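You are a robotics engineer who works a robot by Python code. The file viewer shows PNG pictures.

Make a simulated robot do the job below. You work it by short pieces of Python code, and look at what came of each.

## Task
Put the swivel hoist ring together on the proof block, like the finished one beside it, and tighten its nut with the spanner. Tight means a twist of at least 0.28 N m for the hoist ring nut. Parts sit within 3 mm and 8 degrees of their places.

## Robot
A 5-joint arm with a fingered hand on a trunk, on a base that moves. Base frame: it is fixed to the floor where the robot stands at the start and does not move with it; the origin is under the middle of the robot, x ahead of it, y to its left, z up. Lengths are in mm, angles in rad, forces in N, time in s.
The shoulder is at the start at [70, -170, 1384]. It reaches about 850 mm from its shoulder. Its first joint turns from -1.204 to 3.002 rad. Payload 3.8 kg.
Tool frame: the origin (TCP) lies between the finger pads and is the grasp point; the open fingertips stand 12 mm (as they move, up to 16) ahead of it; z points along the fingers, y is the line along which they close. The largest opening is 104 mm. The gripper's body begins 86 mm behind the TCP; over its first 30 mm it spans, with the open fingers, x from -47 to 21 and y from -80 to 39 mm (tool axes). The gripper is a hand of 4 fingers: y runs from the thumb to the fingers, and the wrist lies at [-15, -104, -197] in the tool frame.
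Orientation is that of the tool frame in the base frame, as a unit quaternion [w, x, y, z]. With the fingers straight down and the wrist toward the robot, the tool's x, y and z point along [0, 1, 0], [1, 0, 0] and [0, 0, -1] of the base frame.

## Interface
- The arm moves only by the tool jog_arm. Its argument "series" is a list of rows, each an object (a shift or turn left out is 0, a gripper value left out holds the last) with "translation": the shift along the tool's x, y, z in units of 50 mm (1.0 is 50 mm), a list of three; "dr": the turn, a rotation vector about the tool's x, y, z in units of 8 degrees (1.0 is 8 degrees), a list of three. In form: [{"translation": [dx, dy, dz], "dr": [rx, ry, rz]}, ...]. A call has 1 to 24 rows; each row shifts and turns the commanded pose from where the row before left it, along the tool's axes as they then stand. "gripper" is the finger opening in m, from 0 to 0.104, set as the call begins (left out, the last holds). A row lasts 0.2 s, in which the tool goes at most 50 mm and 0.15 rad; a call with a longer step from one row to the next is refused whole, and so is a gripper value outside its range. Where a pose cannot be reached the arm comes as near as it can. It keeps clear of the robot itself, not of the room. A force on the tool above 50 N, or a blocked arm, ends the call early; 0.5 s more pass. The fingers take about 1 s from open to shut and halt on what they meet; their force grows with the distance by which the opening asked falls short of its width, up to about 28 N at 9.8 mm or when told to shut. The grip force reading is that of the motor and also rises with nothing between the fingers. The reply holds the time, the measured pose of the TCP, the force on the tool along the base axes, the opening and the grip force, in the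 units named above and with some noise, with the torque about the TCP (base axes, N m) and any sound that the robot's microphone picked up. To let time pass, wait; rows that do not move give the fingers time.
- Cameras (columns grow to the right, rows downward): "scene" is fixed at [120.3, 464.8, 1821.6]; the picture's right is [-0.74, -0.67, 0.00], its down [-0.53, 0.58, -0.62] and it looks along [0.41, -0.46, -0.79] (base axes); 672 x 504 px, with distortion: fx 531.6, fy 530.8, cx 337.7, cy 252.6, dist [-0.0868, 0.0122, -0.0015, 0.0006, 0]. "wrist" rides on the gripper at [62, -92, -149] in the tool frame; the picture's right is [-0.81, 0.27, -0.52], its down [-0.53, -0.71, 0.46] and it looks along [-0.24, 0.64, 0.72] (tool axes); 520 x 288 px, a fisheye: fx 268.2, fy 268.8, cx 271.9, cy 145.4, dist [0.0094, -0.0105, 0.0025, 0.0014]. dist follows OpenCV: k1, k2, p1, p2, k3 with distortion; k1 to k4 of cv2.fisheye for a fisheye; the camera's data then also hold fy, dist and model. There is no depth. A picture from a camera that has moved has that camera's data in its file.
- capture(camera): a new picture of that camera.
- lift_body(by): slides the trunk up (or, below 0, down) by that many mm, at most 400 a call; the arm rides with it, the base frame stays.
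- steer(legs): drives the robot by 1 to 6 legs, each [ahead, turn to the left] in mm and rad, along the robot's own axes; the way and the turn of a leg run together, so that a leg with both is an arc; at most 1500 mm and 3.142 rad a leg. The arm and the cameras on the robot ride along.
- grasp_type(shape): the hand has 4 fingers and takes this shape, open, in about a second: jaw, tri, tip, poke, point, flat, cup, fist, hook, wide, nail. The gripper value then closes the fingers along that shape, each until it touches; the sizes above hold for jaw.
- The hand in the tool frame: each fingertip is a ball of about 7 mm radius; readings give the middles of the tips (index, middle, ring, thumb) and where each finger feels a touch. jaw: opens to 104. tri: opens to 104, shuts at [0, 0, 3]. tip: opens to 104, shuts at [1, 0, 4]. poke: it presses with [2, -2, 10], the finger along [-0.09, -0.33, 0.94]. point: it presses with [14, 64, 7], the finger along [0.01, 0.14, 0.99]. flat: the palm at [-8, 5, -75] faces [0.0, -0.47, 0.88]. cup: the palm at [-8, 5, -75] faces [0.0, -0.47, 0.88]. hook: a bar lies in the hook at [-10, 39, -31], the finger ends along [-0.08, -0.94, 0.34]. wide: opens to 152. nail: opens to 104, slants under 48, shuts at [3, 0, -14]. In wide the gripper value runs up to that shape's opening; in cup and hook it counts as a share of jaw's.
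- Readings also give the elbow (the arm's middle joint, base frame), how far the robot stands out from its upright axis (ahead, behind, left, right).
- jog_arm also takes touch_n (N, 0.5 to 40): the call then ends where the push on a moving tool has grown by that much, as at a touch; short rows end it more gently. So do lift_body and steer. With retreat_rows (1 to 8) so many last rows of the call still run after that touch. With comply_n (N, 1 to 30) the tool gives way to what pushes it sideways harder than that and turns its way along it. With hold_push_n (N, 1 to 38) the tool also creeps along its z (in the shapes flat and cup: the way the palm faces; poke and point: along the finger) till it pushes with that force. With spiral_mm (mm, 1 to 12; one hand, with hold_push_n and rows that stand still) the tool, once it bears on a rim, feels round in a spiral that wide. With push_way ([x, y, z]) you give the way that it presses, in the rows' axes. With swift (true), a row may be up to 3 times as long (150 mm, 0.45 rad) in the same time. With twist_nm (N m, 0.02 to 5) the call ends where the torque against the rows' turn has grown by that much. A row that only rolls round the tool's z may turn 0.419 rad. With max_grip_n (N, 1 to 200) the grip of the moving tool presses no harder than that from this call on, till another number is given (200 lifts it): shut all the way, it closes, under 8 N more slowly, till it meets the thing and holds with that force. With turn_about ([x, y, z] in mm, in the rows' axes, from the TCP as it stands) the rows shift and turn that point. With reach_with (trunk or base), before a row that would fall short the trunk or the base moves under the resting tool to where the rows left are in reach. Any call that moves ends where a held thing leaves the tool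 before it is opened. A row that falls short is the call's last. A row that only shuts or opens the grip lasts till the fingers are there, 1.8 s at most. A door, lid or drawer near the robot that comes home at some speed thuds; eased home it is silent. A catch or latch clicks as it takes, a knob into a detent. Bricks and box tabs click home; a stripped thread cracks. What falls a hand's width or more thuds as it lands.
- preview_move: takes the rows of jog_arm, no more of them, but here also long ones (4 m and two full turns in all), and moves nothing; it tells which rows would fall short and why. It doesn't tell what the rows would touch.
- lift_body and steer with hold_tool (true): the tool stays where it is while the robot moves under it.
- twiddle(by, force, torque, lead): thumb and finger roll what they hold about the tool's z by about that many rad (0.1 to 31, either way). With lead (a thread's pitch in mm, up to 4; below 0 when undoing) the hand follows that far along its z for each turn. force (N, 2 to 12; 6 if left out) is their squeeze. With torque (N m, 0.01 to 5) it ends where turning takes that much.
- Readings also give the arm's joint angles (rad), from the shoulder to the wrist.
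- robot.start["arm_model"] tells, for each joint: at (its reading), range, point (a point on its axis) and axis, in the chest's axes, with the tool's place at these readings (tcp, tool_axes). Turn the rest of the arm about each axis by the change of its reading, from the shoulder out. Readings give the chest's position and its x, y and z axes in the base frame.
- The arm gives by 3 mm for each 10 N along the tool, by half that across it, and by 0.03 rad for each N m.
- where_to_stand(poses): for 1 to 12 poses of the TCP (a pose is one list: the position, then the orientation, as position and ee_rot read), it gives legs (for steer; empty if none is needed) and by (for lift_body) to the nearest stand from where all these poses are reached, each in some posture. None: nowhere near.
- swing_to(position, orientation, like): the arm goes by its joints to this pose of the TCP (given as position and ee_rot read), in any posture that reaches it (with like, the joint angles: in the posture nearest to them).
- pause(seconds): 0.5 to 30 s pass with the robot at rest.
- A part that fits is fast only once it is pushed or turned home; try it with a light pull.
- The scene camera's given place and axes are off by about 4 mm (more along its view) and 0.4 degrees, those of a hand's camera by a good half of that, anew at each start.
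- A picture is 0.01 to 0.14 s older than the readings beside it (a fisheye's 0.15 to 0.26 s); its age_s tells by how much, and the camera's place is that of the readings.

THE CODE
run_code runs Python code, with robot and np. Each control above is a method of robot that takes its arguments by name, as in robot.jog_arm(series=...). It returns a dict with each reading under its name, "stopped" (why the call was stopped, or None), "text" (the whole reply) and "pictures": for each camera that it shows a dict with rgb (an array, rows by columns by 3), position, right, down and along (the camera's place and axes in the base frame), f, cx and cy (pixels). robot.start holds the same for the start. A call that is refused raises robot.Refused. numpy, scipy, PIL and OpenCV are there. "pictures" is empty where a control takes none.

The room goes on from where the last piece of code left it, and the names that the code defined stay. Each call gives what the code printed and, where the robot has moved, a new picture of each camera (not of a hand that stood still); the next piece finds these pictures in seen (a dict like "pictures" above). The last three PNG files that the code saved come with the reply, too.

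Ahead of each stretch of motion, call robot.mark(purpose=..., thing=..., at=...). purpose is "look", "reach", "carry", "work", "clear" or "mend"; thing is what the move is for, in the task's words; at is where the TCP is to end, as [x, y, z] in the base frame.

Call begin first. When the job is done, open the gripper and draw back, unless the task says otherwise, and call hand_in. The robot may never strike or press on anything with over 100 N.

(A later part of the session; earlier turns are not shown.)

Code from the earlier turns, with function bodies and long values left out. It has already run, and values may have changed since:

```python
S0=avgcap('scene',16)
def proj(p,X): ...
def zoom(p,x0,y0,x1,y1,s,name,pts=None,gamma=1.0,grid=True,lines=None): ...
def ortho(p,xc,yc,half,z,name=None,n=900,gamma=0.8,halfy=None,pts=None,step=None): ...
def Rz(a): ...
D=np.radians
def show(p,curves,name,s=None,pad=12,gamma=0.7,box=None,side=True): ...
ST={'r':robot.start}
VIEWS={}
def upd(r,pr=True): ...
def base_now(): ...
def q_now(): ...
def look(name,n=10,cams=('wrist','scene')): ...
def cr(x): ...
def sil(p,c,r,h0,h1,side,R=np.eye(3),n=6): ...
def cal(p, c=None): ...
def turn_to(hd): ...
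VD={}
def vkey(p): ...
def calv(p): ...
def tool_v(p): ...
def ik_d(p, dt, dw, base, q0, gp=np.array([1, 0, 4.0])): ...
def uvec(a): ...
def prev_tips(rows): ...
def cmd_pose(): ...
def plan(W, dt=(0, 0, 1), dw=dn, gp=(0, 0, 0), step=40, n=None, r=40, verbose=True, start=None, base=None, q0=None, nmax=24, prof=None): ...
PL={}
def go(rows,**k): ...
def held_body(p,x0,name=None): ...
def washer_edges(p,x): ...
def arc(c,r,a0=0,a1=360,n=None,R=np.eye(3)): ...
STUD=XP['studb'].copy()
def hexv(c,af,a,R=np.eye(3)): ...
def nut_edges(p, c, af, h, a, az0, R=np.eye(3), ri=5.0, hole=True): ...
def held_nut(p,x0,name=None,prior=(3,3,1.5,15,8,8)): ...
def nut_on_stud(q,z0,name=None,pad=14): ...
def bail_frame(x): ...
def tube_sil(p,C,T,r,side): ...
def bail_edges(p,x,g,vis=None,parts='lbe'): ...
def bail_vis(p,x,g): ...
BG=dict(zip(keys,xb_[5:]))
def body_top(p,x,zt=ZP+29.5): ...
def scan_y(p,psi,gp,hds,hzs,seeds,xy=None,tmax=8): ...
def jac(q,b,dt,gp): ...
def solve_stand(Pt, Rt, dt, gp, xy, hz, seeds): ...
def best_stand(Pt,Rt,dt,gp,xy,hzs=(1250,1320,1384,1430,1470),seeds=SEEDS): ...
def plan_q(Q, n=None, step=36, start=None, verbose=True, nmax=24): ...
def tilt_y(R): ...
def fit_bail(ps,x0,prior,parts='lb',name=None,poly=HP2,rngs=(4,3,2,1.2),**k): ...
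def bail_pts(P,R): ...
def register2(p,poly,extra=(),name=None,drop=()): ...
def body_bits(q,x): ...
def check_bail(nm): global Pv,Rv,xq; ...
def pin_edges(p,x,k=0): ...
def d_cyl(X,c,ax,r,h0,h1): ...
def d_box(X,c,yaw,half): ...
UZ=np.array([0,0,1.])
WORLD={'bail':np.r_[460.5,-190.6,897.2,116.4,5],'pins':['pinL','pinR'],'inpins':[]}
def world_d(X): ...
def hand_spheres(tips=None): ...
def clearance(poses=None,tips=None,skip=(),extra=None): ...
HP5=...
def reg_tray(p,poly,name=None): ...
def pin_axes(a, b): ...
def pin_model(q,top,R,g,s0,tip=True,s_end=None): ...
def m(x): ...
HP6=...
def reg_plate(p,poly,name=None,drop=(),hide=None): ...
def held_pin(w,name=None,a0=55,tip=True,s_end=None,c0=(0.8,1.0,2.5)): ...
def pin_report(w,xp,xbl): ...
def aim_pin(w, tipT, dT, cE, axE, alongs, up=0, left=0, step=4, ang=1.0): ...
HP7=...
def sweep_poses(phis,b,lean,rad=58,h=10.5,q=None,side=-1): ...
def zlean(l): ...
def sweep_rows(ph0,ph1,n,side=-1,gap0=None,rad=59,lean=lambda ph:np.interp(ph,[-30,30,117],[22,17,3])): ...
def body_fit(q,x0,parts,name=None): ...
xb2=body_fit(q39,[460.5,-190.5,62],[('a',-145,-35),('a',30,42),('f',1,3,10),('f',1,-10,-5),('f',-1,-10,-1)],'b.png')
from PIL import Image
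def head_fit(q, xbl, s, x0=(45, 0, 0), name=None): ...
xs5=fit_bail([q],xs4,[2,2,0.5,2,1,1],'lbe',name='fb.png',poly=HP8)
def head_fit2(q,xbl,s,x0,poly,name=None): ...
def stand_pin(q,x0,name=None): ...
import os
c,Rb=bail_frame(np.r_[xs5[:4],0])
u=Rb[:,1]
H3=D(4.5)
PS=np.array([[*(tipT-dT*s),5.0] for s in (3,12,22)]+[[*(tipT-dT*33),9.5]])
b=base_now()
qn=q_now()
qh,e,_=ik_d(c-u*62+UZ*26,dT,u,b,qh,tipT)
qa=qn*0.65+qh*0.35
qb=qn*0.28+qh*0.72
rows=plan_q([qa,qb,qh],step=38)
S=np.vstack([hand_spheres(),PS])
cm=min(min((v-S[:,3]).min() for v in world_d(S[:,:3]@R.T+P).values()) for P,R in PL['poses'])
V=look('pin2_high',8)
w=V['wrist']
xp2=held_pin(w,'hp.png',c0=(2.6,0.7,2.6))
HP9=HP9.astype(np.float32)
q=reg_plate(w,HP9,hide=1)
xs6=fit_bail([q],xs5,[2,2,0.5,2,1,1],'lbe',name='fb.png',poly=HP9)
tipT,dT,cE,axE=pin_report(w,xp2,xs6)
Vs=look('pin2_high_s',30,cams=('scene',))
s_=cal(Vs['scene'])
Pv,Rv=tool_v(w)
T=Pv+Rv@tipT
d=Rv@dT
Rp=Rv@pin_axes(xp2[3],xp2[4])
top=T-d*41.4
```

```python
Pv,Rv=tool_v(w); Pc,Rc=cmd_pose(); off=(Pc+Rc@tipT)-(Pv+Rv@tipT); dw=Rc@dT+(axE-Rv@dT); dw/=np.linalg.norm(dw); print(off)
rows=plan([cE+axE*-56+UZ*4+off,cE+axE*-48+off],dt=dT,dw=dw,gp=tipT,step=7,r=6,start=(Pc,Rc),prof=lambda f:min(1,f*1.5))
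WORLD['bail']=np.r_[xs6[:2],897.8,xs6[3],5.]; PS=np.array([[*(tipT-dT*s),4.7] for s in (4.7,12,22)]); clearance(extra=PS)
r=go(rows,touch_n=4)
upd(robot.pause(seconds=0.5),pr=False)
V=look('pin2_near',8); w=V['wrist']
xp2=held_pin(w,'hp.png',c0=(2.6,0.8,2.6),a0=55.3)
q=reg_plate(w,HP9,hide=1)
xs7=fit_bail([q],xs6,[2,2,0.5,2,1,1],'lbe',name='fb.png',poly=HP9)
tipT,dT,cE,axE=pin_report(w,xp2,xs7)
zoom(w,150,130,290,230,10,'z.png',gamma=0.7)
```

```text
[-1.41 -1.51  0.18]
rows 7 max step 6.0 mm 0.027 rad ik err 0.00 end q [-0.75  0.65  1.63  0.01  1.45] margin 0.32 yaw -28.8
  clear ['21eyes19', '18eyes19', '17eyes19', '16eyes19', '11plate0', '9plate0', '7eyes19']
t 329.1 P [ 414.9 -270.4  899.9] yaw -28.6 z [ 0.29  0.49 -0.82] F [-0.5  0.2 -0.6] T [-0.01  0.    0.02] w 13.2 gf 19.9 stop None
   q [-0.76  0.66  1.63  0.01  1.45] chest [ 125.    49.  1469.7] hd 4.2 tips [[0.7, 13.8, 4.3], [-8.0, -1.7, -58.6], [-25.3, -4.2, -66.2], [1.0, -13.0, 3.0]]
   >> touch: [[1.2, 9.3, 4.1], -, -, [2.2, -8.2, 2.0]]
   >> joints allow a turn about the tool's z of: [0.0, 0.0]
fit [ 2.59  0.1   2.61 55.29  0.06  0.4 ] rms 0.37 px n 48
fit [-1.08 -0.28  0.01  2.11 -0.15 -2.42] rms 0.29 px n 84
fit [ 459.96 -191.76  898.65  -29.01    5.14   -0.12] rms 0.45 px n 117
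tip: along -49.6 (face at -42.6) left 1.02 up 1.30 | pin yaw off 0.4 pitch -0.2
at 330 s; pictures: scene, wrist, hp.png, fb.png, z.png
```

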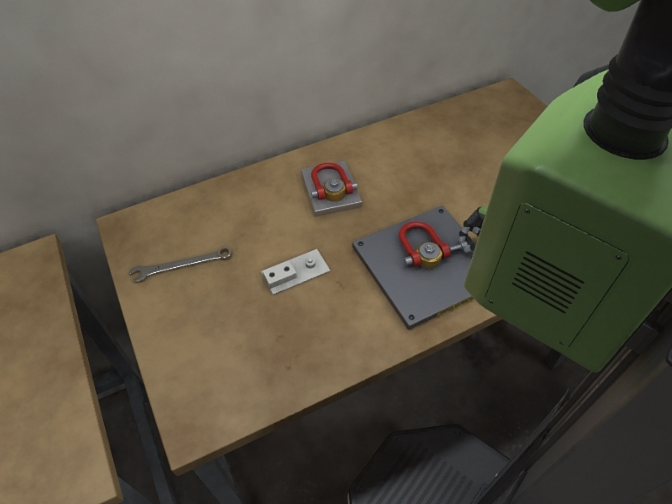

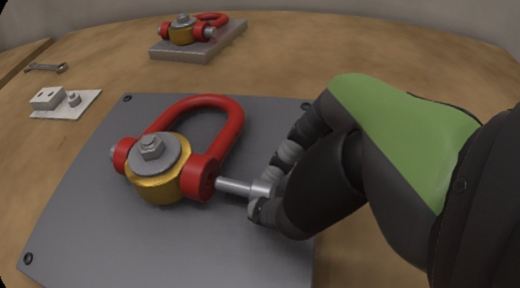

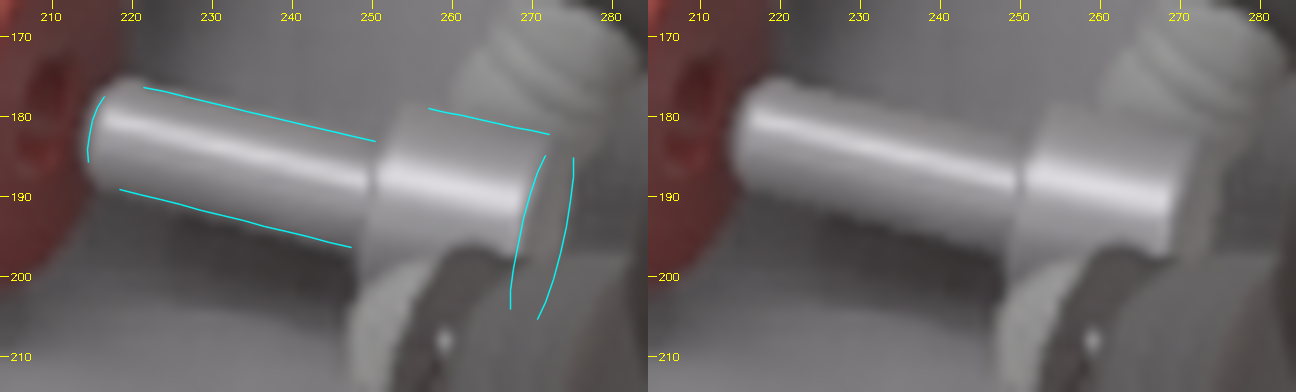

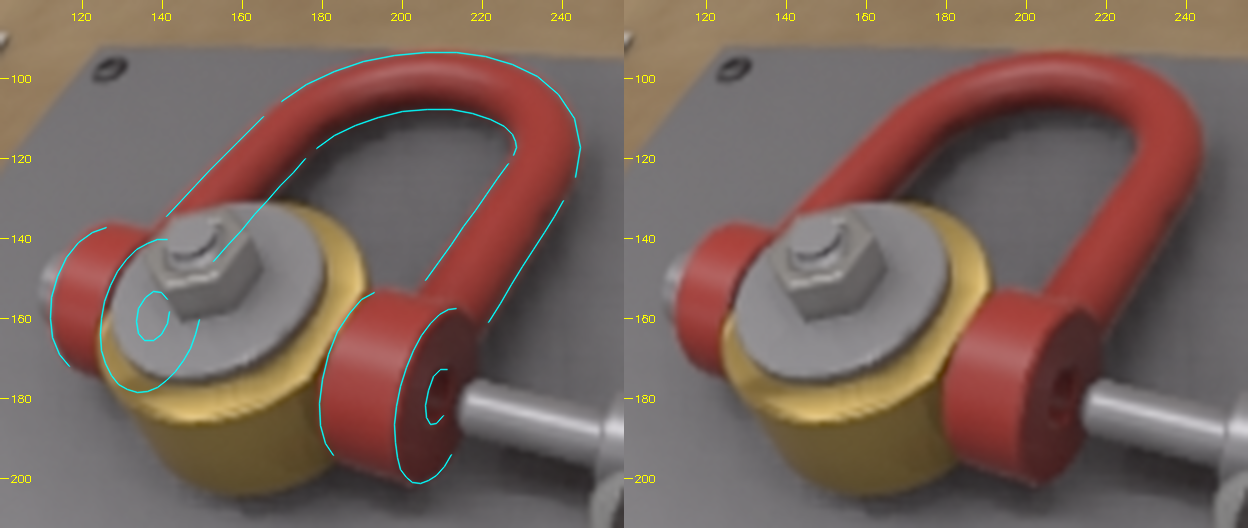

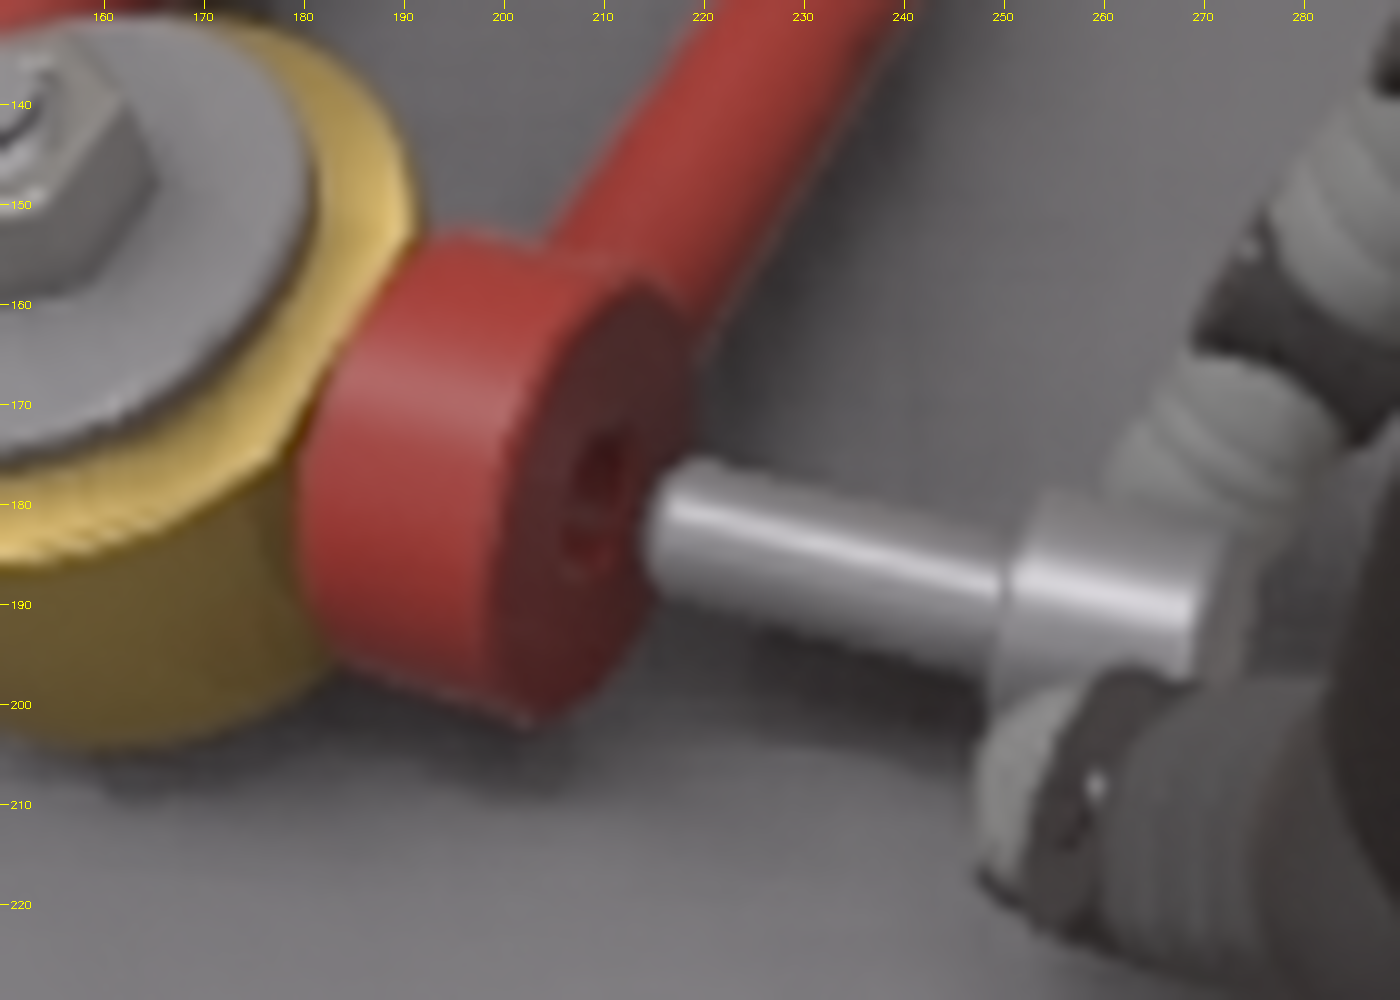

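```python
xp2=held_pin(w,None,c0=(1.5,0.8,3.35),a0=55.3)
tipT,dT,cE,axE=pin_report(w,xp2,xs7)
rows=aim_pin(w,tipT,dT,cE,axE,[-46,-36],step=2.4)
robot.mark(purpose='work',thing='second shoulder pin',at=[float(x) for x in PL['poses'][-1][0]+axE*21])
r=go(rows,touch_n=3.5)
upd(robot.pause(seconds=0.5),pr=False); print(ST['r']['mean force'])
V=look('pin2_in1',8); w=V['wrist']
q=reg_plate(w,HP7,hide=1)
xs8=fit_bail([q],xs7,[2,2,0.5,2,1,1],'lbe',name='fb.png',poly=HP7)
pin_report(w,xp2,xs8)
zoom(w,150,130,290,230,10,'z.png',gamma=0.7)
```

```text
fit [ 1.5   0.61  3.35 56.    0.09 -0.39] rms 0.36 px n 48
tip: along -49.3 (face at -42.6) left 0.47 up 0.52 | pin yaw off 0.4 pitch 0.5
cmd-seen [-0.55 -0.7  -0.92]
rows 8 max step 2.2 mm 0.004 rad ik err 0.00 end q [-0.74  0.62  1.66 -0.03  1.41] margin 0.40 yaw -29.1
t 331.4 P [ 421.9 -258.2  898.6] yaw -29.0 z [ 0.3   0.48 -0.82] F [ 0.  -0.3 -1. ] T [ 0.    0.01 -0.02] w 13.1 gf 19.6 stop None
   q [-0.74  0.62  1.65 -0.02  1.42] chest [ 125.1   49.  1469.7] hd 4.2 tips [[0.7, 13.8, 4.3], [-8.0, -1.7, -58.6], [-25.3, -4.2, -66.2], [0.9, -12.3, 3.0]]
   >> touch: [[1.8, 10.7, 4.2], -, -, [1.2, -8.5, 2.6]]
   >> joints allow a turn about the tool's z of: [0.0, 0.0]
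[0.18, -0.26, -0.5]
fit [-0.02 -1.53  0.32  1.64  0.47 -0.73] rms 0.32 px n 83
fit [ 460.48 -190.75  898.48  -29.82    5.09    0.13] rms 0.39 px n 115
tip: along -37.4 (face at -42.6) left -0.25 up 0.24 | pin yaw off 0.7 pitch 0.2
at 332 s; pictures: scene, wrist, fb.png, z.png
```

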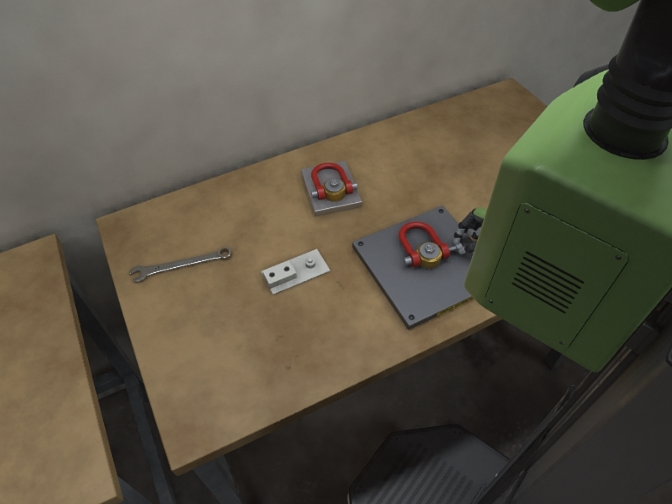

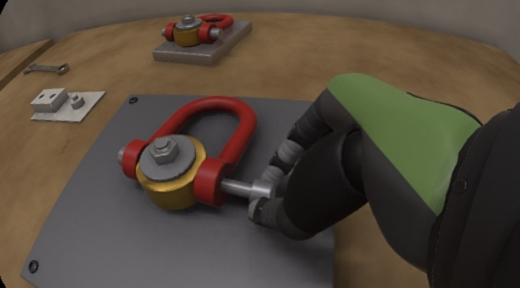

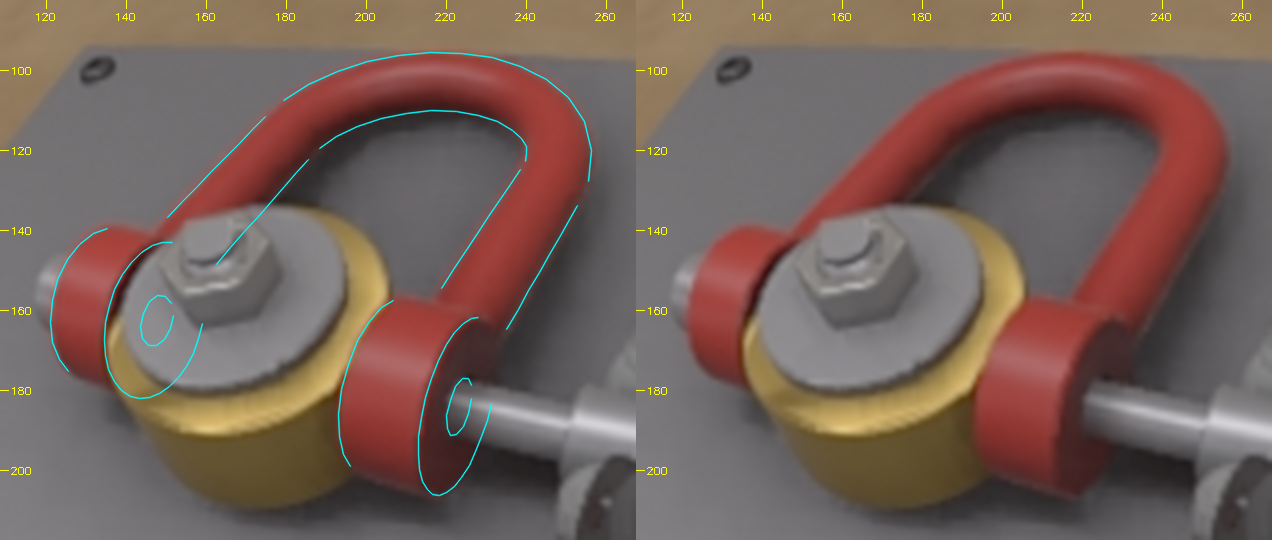

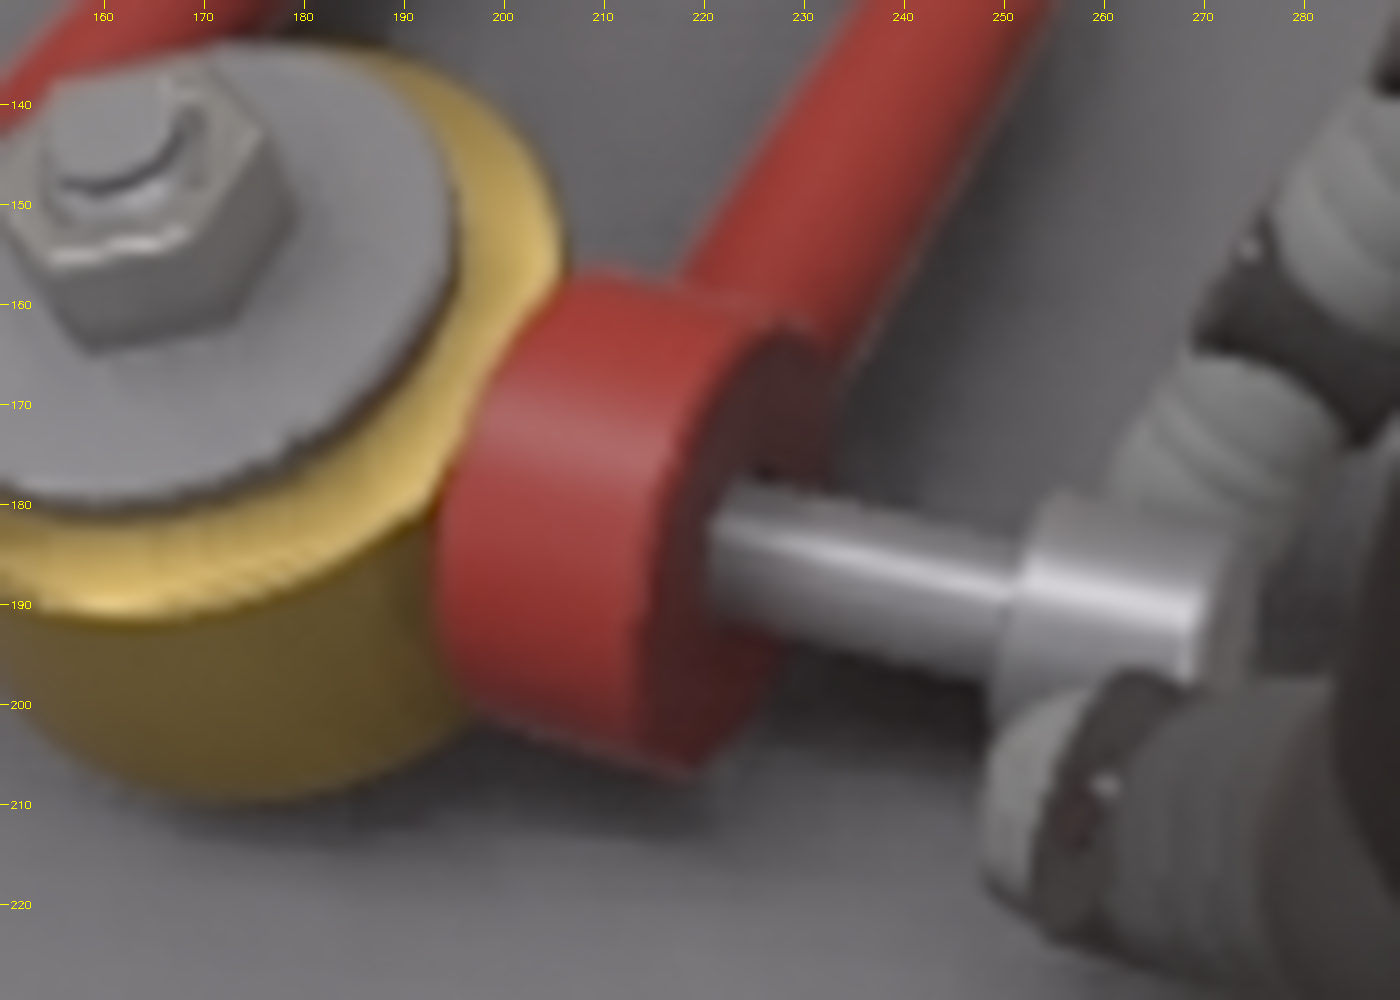

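```python
Pc,Rc=cmd_pose(); ax2=uvec(60.6)
rows=plan([Pc+Rc@tipT+ax2*21.6],dt=dT,dw=Rc@dT,gp=tipT,step=2.8,start=(Pc,Rc))
r=go(rows,touch_n=4)
upd(robot.pause(seconds=0.5),pr=False); print(ST['r']['mean force'])
V=look('pin2_in2',8); w=V['wrist']
q=reg_plate(w,HP7,hide=1)
xs9=fit_bail([q],xs8,[2,2,0.5,2,1,1],'lbe',name='fb.png',poly=HP7)
pin_report(w,xp2,xs9)
zoom(w,130,130,290,230,9,'z.png',gamma=0.7)
```

```text
rows 11 max step 2.6 mm 0.003 rad ik err 0.00 end q [-0.71  0.56  1.68 -0.07  1.34] margin 0.42 yaw -29.1
t 334.5 P [ 432.5 -239.1  899.2] yaw -29.2 z [ 0.32  0.47 -0.83] F [ 0.1 -0.7 -0.6] T [-0.01  0.02 -0.04] w 13.1 gf 19.8 stop None
   q [-0.71  0.57  1.68 -0.06  1.35] chest [ 125.    49.  1469.7] hd 4.2 tips [[0.7, 13.8, 4.3], [-8.0, -1.7, -58.6], [-25.3, -4.2, -66.2], [0.9, -12.3, 3.0]]
   >> touch: [[0.9, 10.3, 3.9], -, -, [1.4, -8.1, 1.8]]
   >> joints allow a turn about the tool's z of: [0.0, 0.0]
[0.75, -0.38, -0.08]
fit [ 0.09 -0.27 -0.65  2.74  0.87  0.14] rms 0.31 px n 81
fit [ 461.   -190.09  897.94  -30.05    5.06   -0.05] rms 0.40 px n 92
tip: along -16.4 (face at -42.6) left -0.07 up -0.22 | pin yaw off 0.8 pitch 0.2
at 335 s; pictures: scene, wrist, fb.png, z.png
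```

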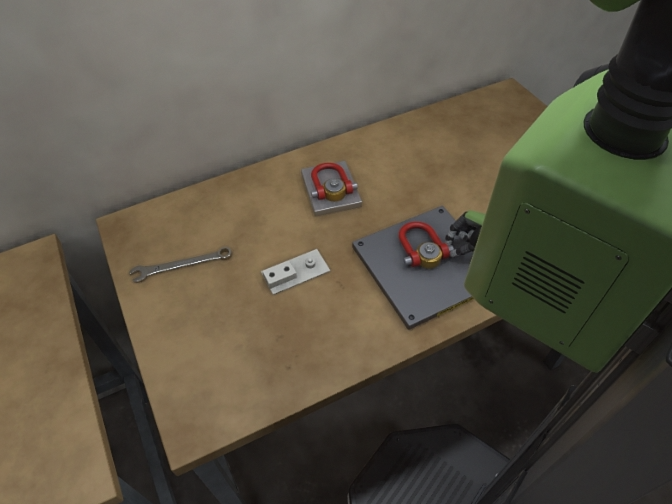

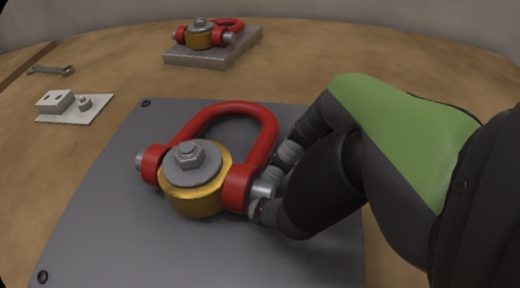

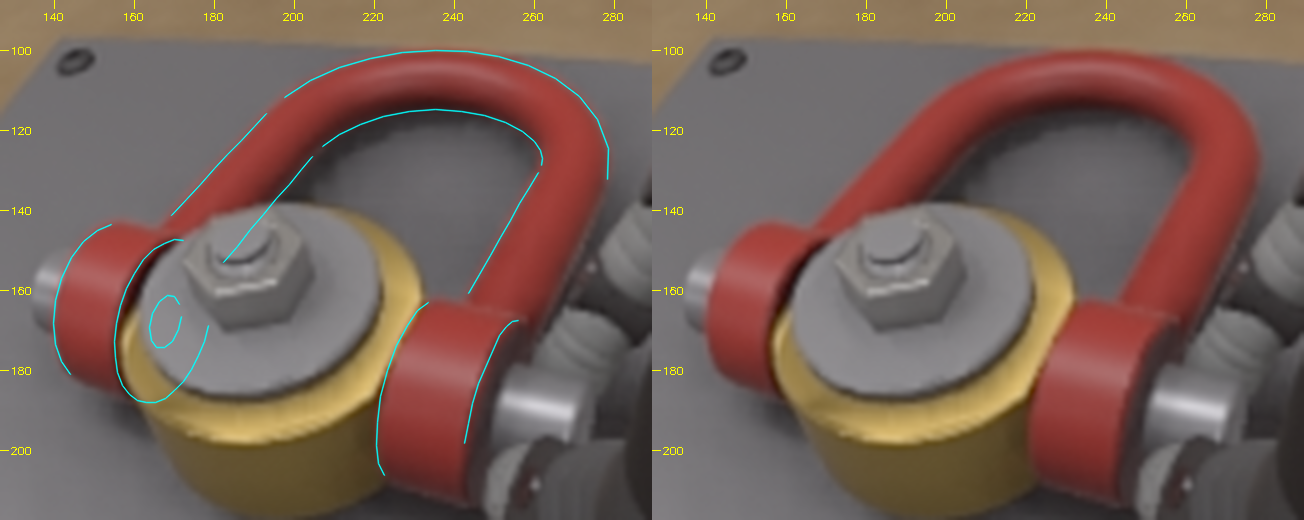

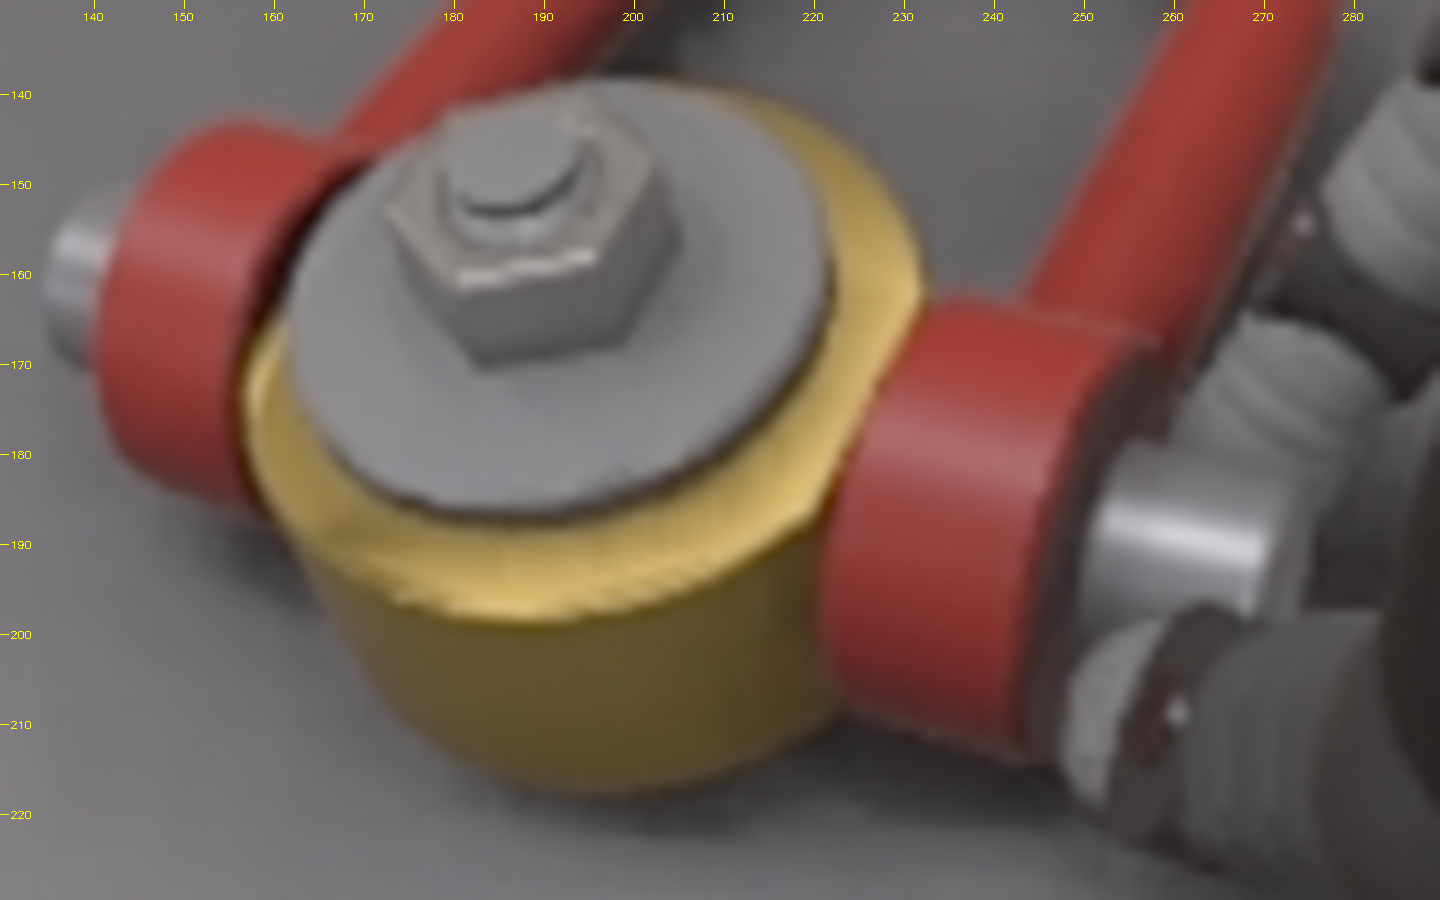

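```python
Pc,Rc=cmd_pose(); Pv,Rv=tool_v(w); off=(Pc+Rc@tipT)-(Pv+Rv@tipT); C=np.r_[STUD[:2],0]+off*[1,1,0]
T0=Pc+Rc@tipT+ax2*1.6; Rr=Rz(D(4.0)); T1=C+Rr@(T0-C)
rows=plan([T1],dt=dT,dw=Rr@(Rc@dT),gp=tipT,n=6,start=(Pc,Rc))
r=go(rows,touch_n=5)
upd(robot.pause(seconds=0.5),pr=False); print(ST['r']['mean force'])
V=look('pin2_in3',8); w=V['wrist']
q=reg_plate(w,HP7,hide=1)
xs10=fit_bail([q],xs9+[0,0,0,2.5,0,0],[2,2,0.5,3,1,1],'lbe',name='fb.png',poly=HP7)
xp3=held_pin(w,None,c0=(1.5,0.8,3.35),a0=55.3,tip=False,s_end=17.0) if False else xp2
pin_report(w,xp2,xs10)
zoom(w,130,130,290,230,9,'z.png',gamma=0.7)
```

```text
rows 6 max step 0.9 mm 0.023 rad ik err 0.00 end q [-0.69  0.56  1.62  0.05  1.26] margin 0.45 yaw -25.2
t 336.6 P [ 435.7 -238.8  899.5] yaw -25.3 z [ 0.34  0.46 -0.82] F [-2.8 -1.4  1. ] T [-0.01 -0.03 -0.02] w 13.2 gf 19.9 stop None
   q [-0.69  0.56  1.62  0.05  1.26] chest [ 124.9   50.  1468.8] hd 4.2 tips [[0.6, 12.9, 3.5], [-8.0, -1.7, -58.6], [-25.3, -4.2, -66.2], [0.9, -12.3, 3.0]]
   >> touch: [[1.7, 10.1, 4.2], -, -, [0.5, -8.7, 2.7]]
   >> joints allow a turn about the tool's z of: [0.0, 0.0]
[-2.34, -1.77, 1.25]
fit [-1.06 -0.94 -0.15  2.47  0.42  0.46] rms 0.36 px n 81
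fit [ 462.47 -189.64  897.85  -28.34    5.01   -0.05] rms 0.33 px n 81
tip: along -15.8 (face at -42.6) left 0.50 up -0.13 | pin yaw off 3.2 pitch 0.2
at 337 s; pictures: scene, wrist, fb.png, z.png
```

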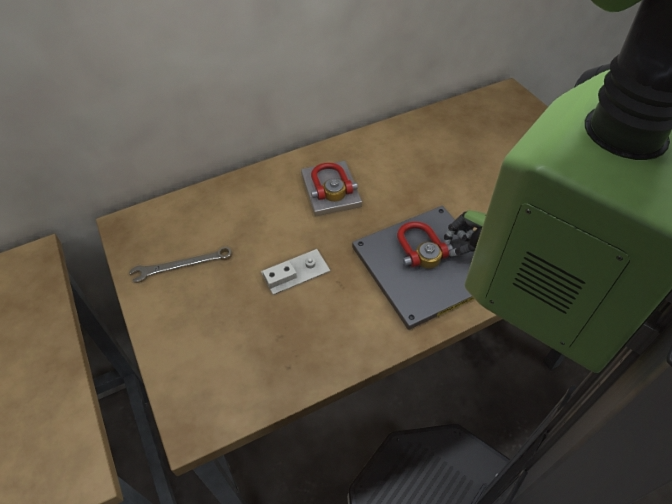

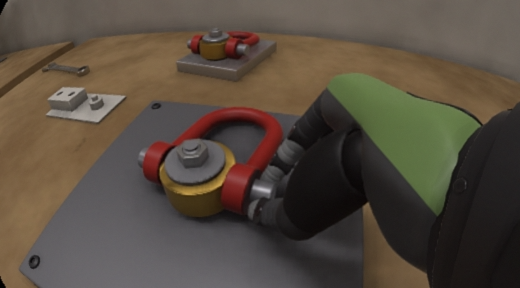

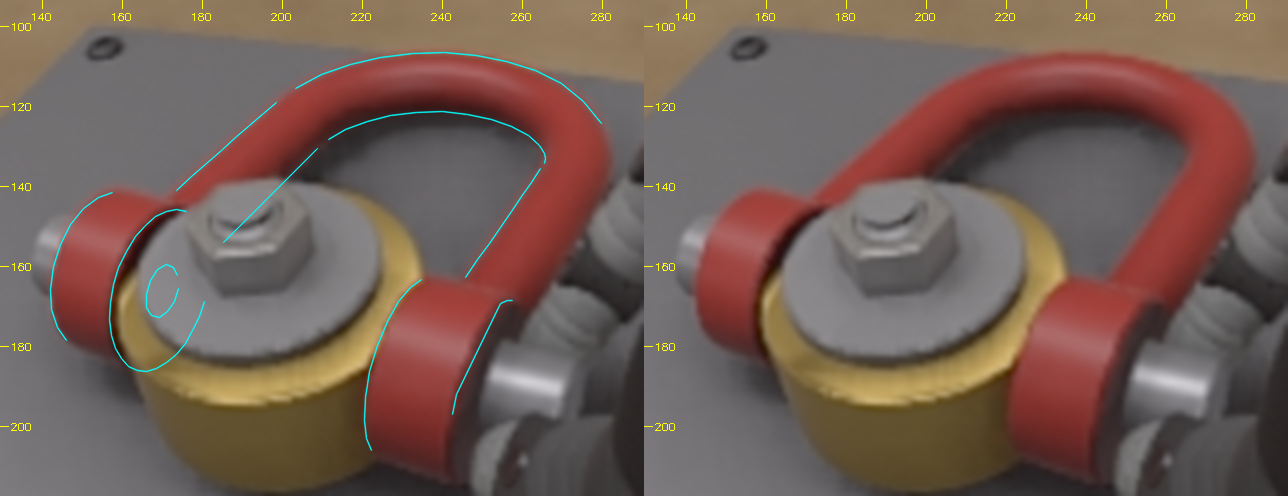

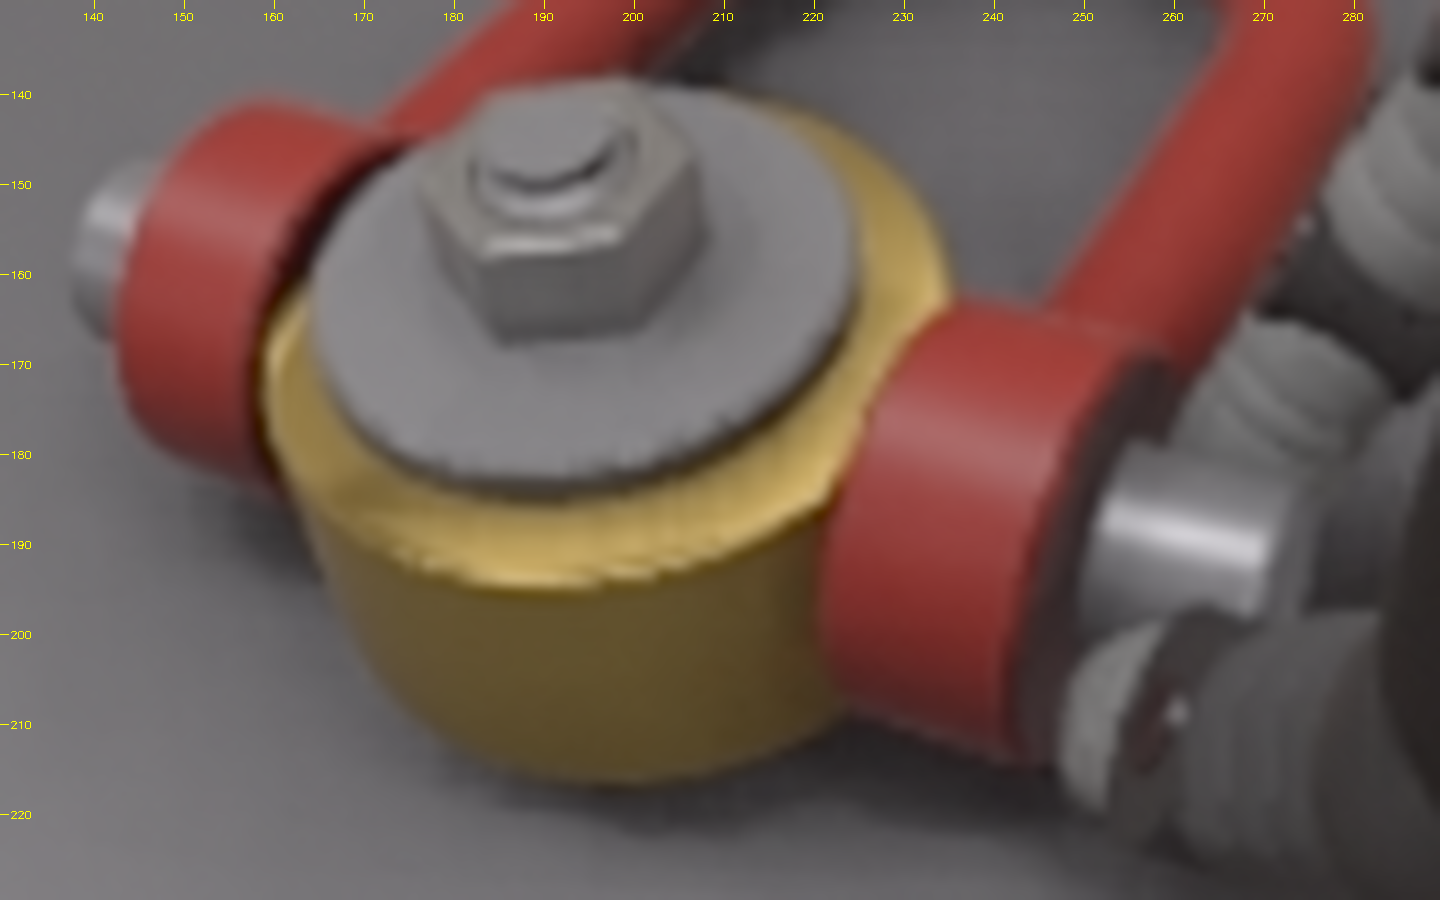

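```python
print(list(VIEWS.keys()))
Vs=look('sp_s',40,cams=('scene',)); sN=cal(Vs['scene']); s0=cal(S0)
a=ortho(s0,870,185,110,866,n=900,halfy=130,step=10); b_=ortho(sN,870,185,110,866,n=900,halfy=130,step=10)
Image.fromarray(np.hstack([a,b_])).save('o.png')
zoom(sN,120,238,240,290,12,'z.png',gamma=0.8)
zoom(VIEWS['pin2_pre']['wrist'],215,120,290,235,9,'z2.png',gamma=0.7)
```

```text
['start', 's1', 'bush_above', 'bush_above2', 'bush_above3', 'bush_at', 'bush_at2', 'bush_grip', 'stud1', 'stud2', 'bush_down', 'body_above', 'body_grip', 'body_over', 'body_down', 'after_body', 'wash_above', 'wash_grip', 'wash_over', 'wash_down', 'wash_done', 'nut_above', 'nut_at', 'nut_lift', 'nut_over', 'nut_on', 'nut_t1', 'nut_t2', 'nut_t3', 'nut_done', 'bail_turn', 'bail_above', 'bail_grip', 'bail_grip2', 'bail_near', 'bail_in', 'bail_down', 'bail_down2', 'bail_left', 'pin1_pre', 'pin1_at', 'pin1_grip', 'pin1_up', 'pin1_high', 'pin1_near', 'pin1_face', 'pin1_in', 'pin1_home', 'pin1_done', 'ref_front', 'sw1', 'sw2', 'sw3', 'c0', 'p1a', 'p1b', 'pin2_pre', 'pin2_at', 'pin2_grip', 'pin2_up', 'pin2_high', 'pin2_high_s', 'pin2_near', 'pin2_in1', 'pin2_in2', 'pin2_in3']
at 337 s; pictures: o.png, z.png, z2.png
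```

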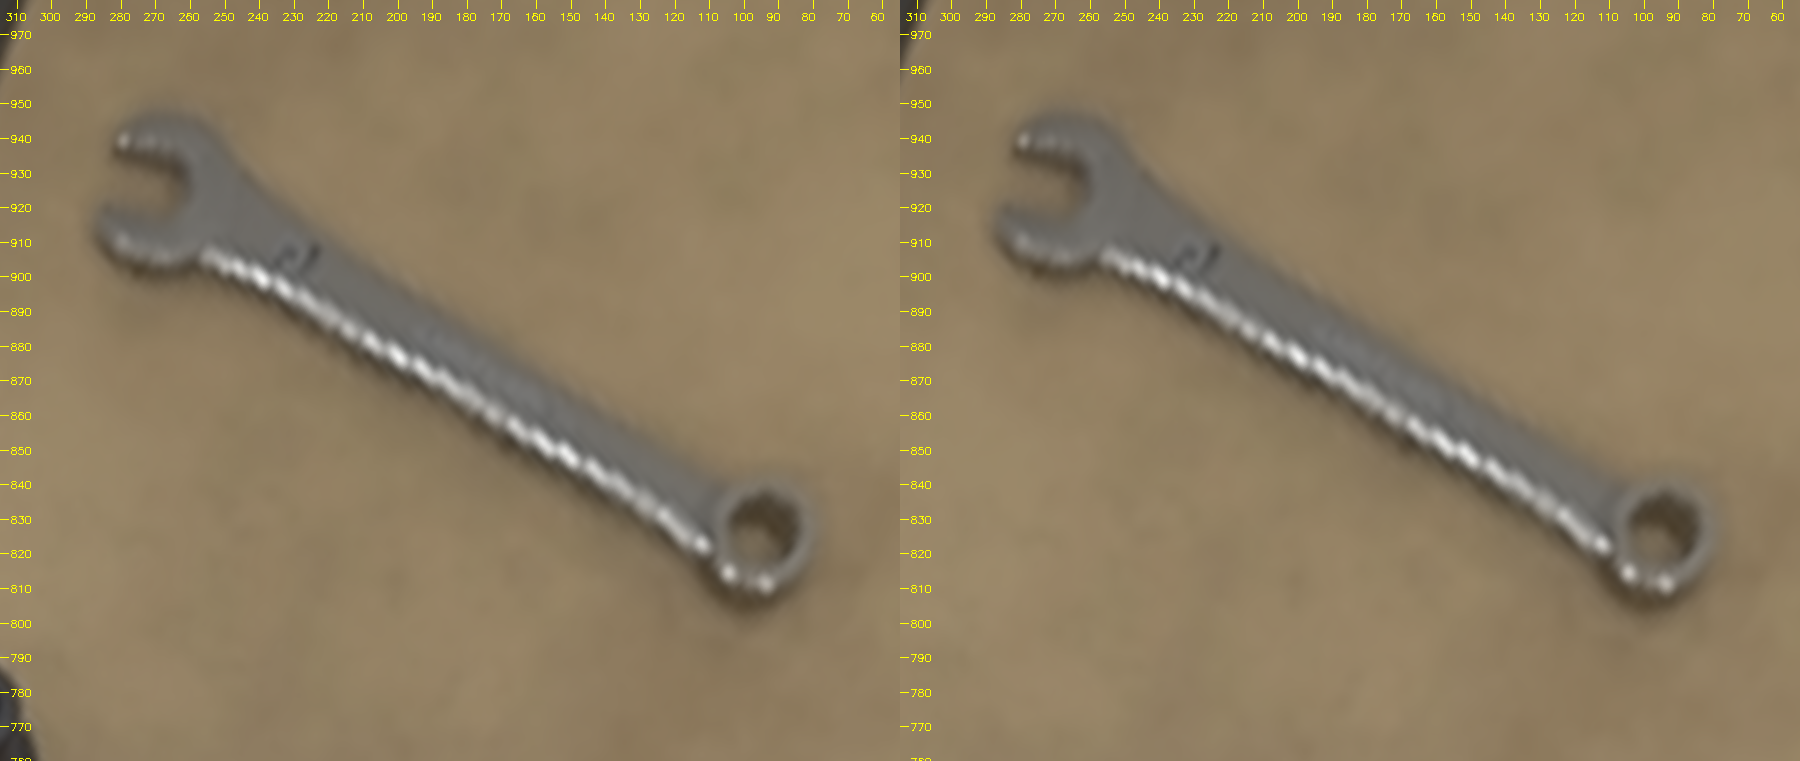

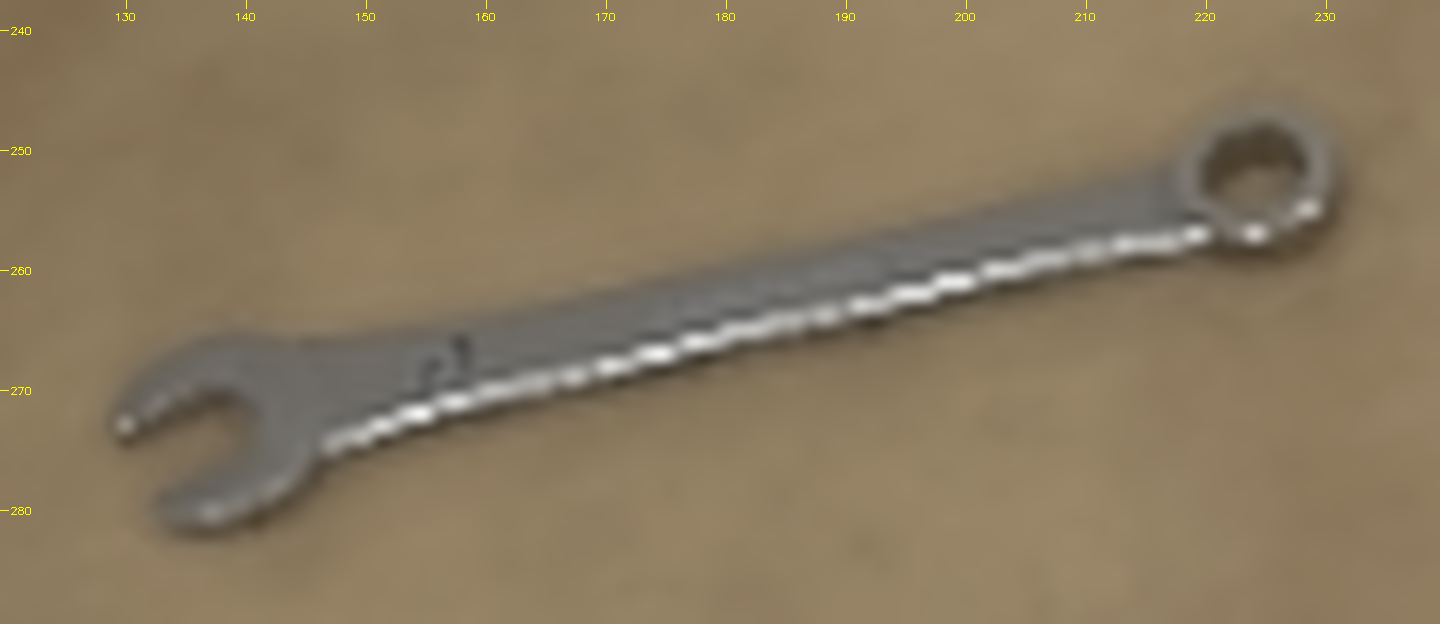

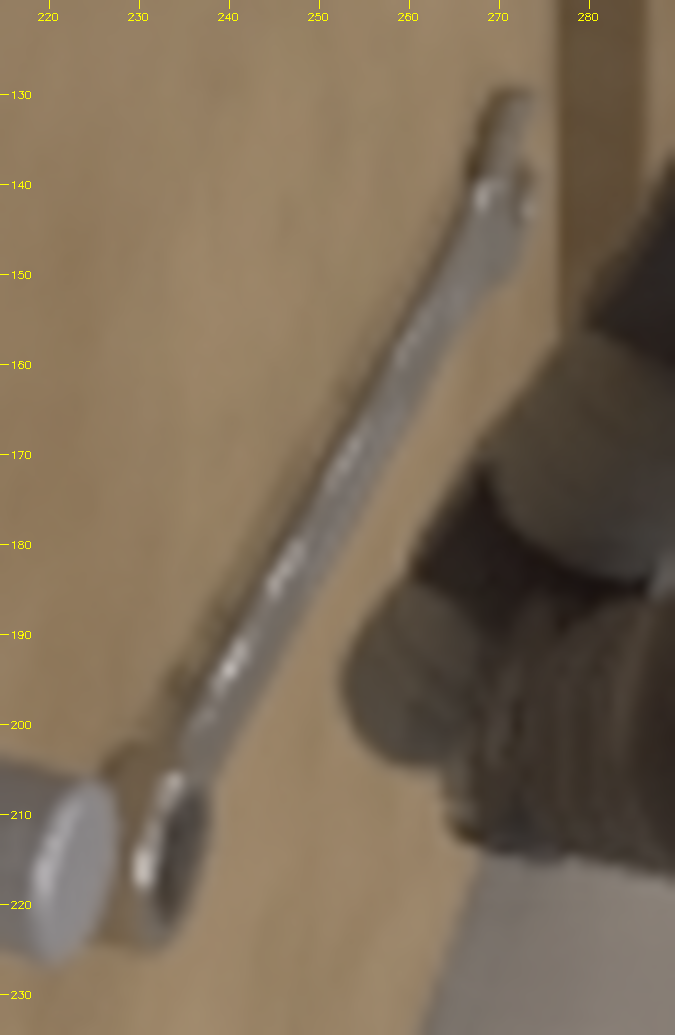

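```python
SPC=np.array([[822,94,866],[925,271,866.]])
ims=[]
for n in ['pin1_pre','pin1_at','pin1_up','pin2_pre','pin2_at','pin2_up','bail_above','bail_turn','nut_above','wash_above']:
    p=VIEWS[n].get('wrist')
    if p is None: continue
    q=calv(p); uv=proj(q,SPC); print(n,np.round(q['position']),uv.round(1).tolist(),vkey(p) in VD)
def strip(names,X,half,s,name,lines=None,gamma=0.7):
    ims=[]
    for n in names:
        p=VIEWS[n]['wrist'] if isinstance(n,str) else n; q=calv(p); uv=proj(q,X)[0]; H,W=p['rgb'].shape[:2]
        x0=int(np.clip(uv[0]-half,0,W-2*half)); y0=int(np.clip(uv[1]-half,0,H-2*half))
        zoom(q,x0,y0,x0+2*half,y0+2*half,s,'_t.png',gamma=gamma,lines=None if lines is None else [proj(q,L) for L in (lines(q) if callable(lines) else lines)]); ims.append(np.array(Image.open('_t.png')))
    os.remove('_t.png'); Image.fromarray(np.hstack(ims)).save(name)
strip(['pin1_pre','pin2_pre','pin2_up'],SPC[0],22,13,'z.png')
```

```text
pin1_pre [507. -88. 965.] [[235.3, 248.4], [270.8, 207.3]] True
pin1_at [528. -66. 938.] [[255.2, 227.2], [286.8, 178.7]] True
pin1_up [537. -74. 973.] [[227.4, 229.2], [268.1, 187.4]] False
pin2_pre [479.  44. 980.] [[229.3, 215.8], [271.5, 138.6]] True
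pin2_at [511.  31. 939.] [[257.4, 202.1], [293.7, 121.6]] True
pin2_up [510.  32. 975.] [[230.2, 195.3], [274.9, 118.5]] False
bail_above [ 523.  118. 1062.] [[449.0, 327.4], [466.8, 205.3]] False
bail_turn [ 324.  290. 1150.] [[423.8, 353.5], [435.2, 264.4]] False
nut_above [ 587.  165. 1043.] [[358.6, 186.8], [310.1, 50.2]] False
wash_above [ 554.   25. 1070.] [[240.4, 55.6], [197.1, -28.9]] True
at 337 s; pictures: z.png
```

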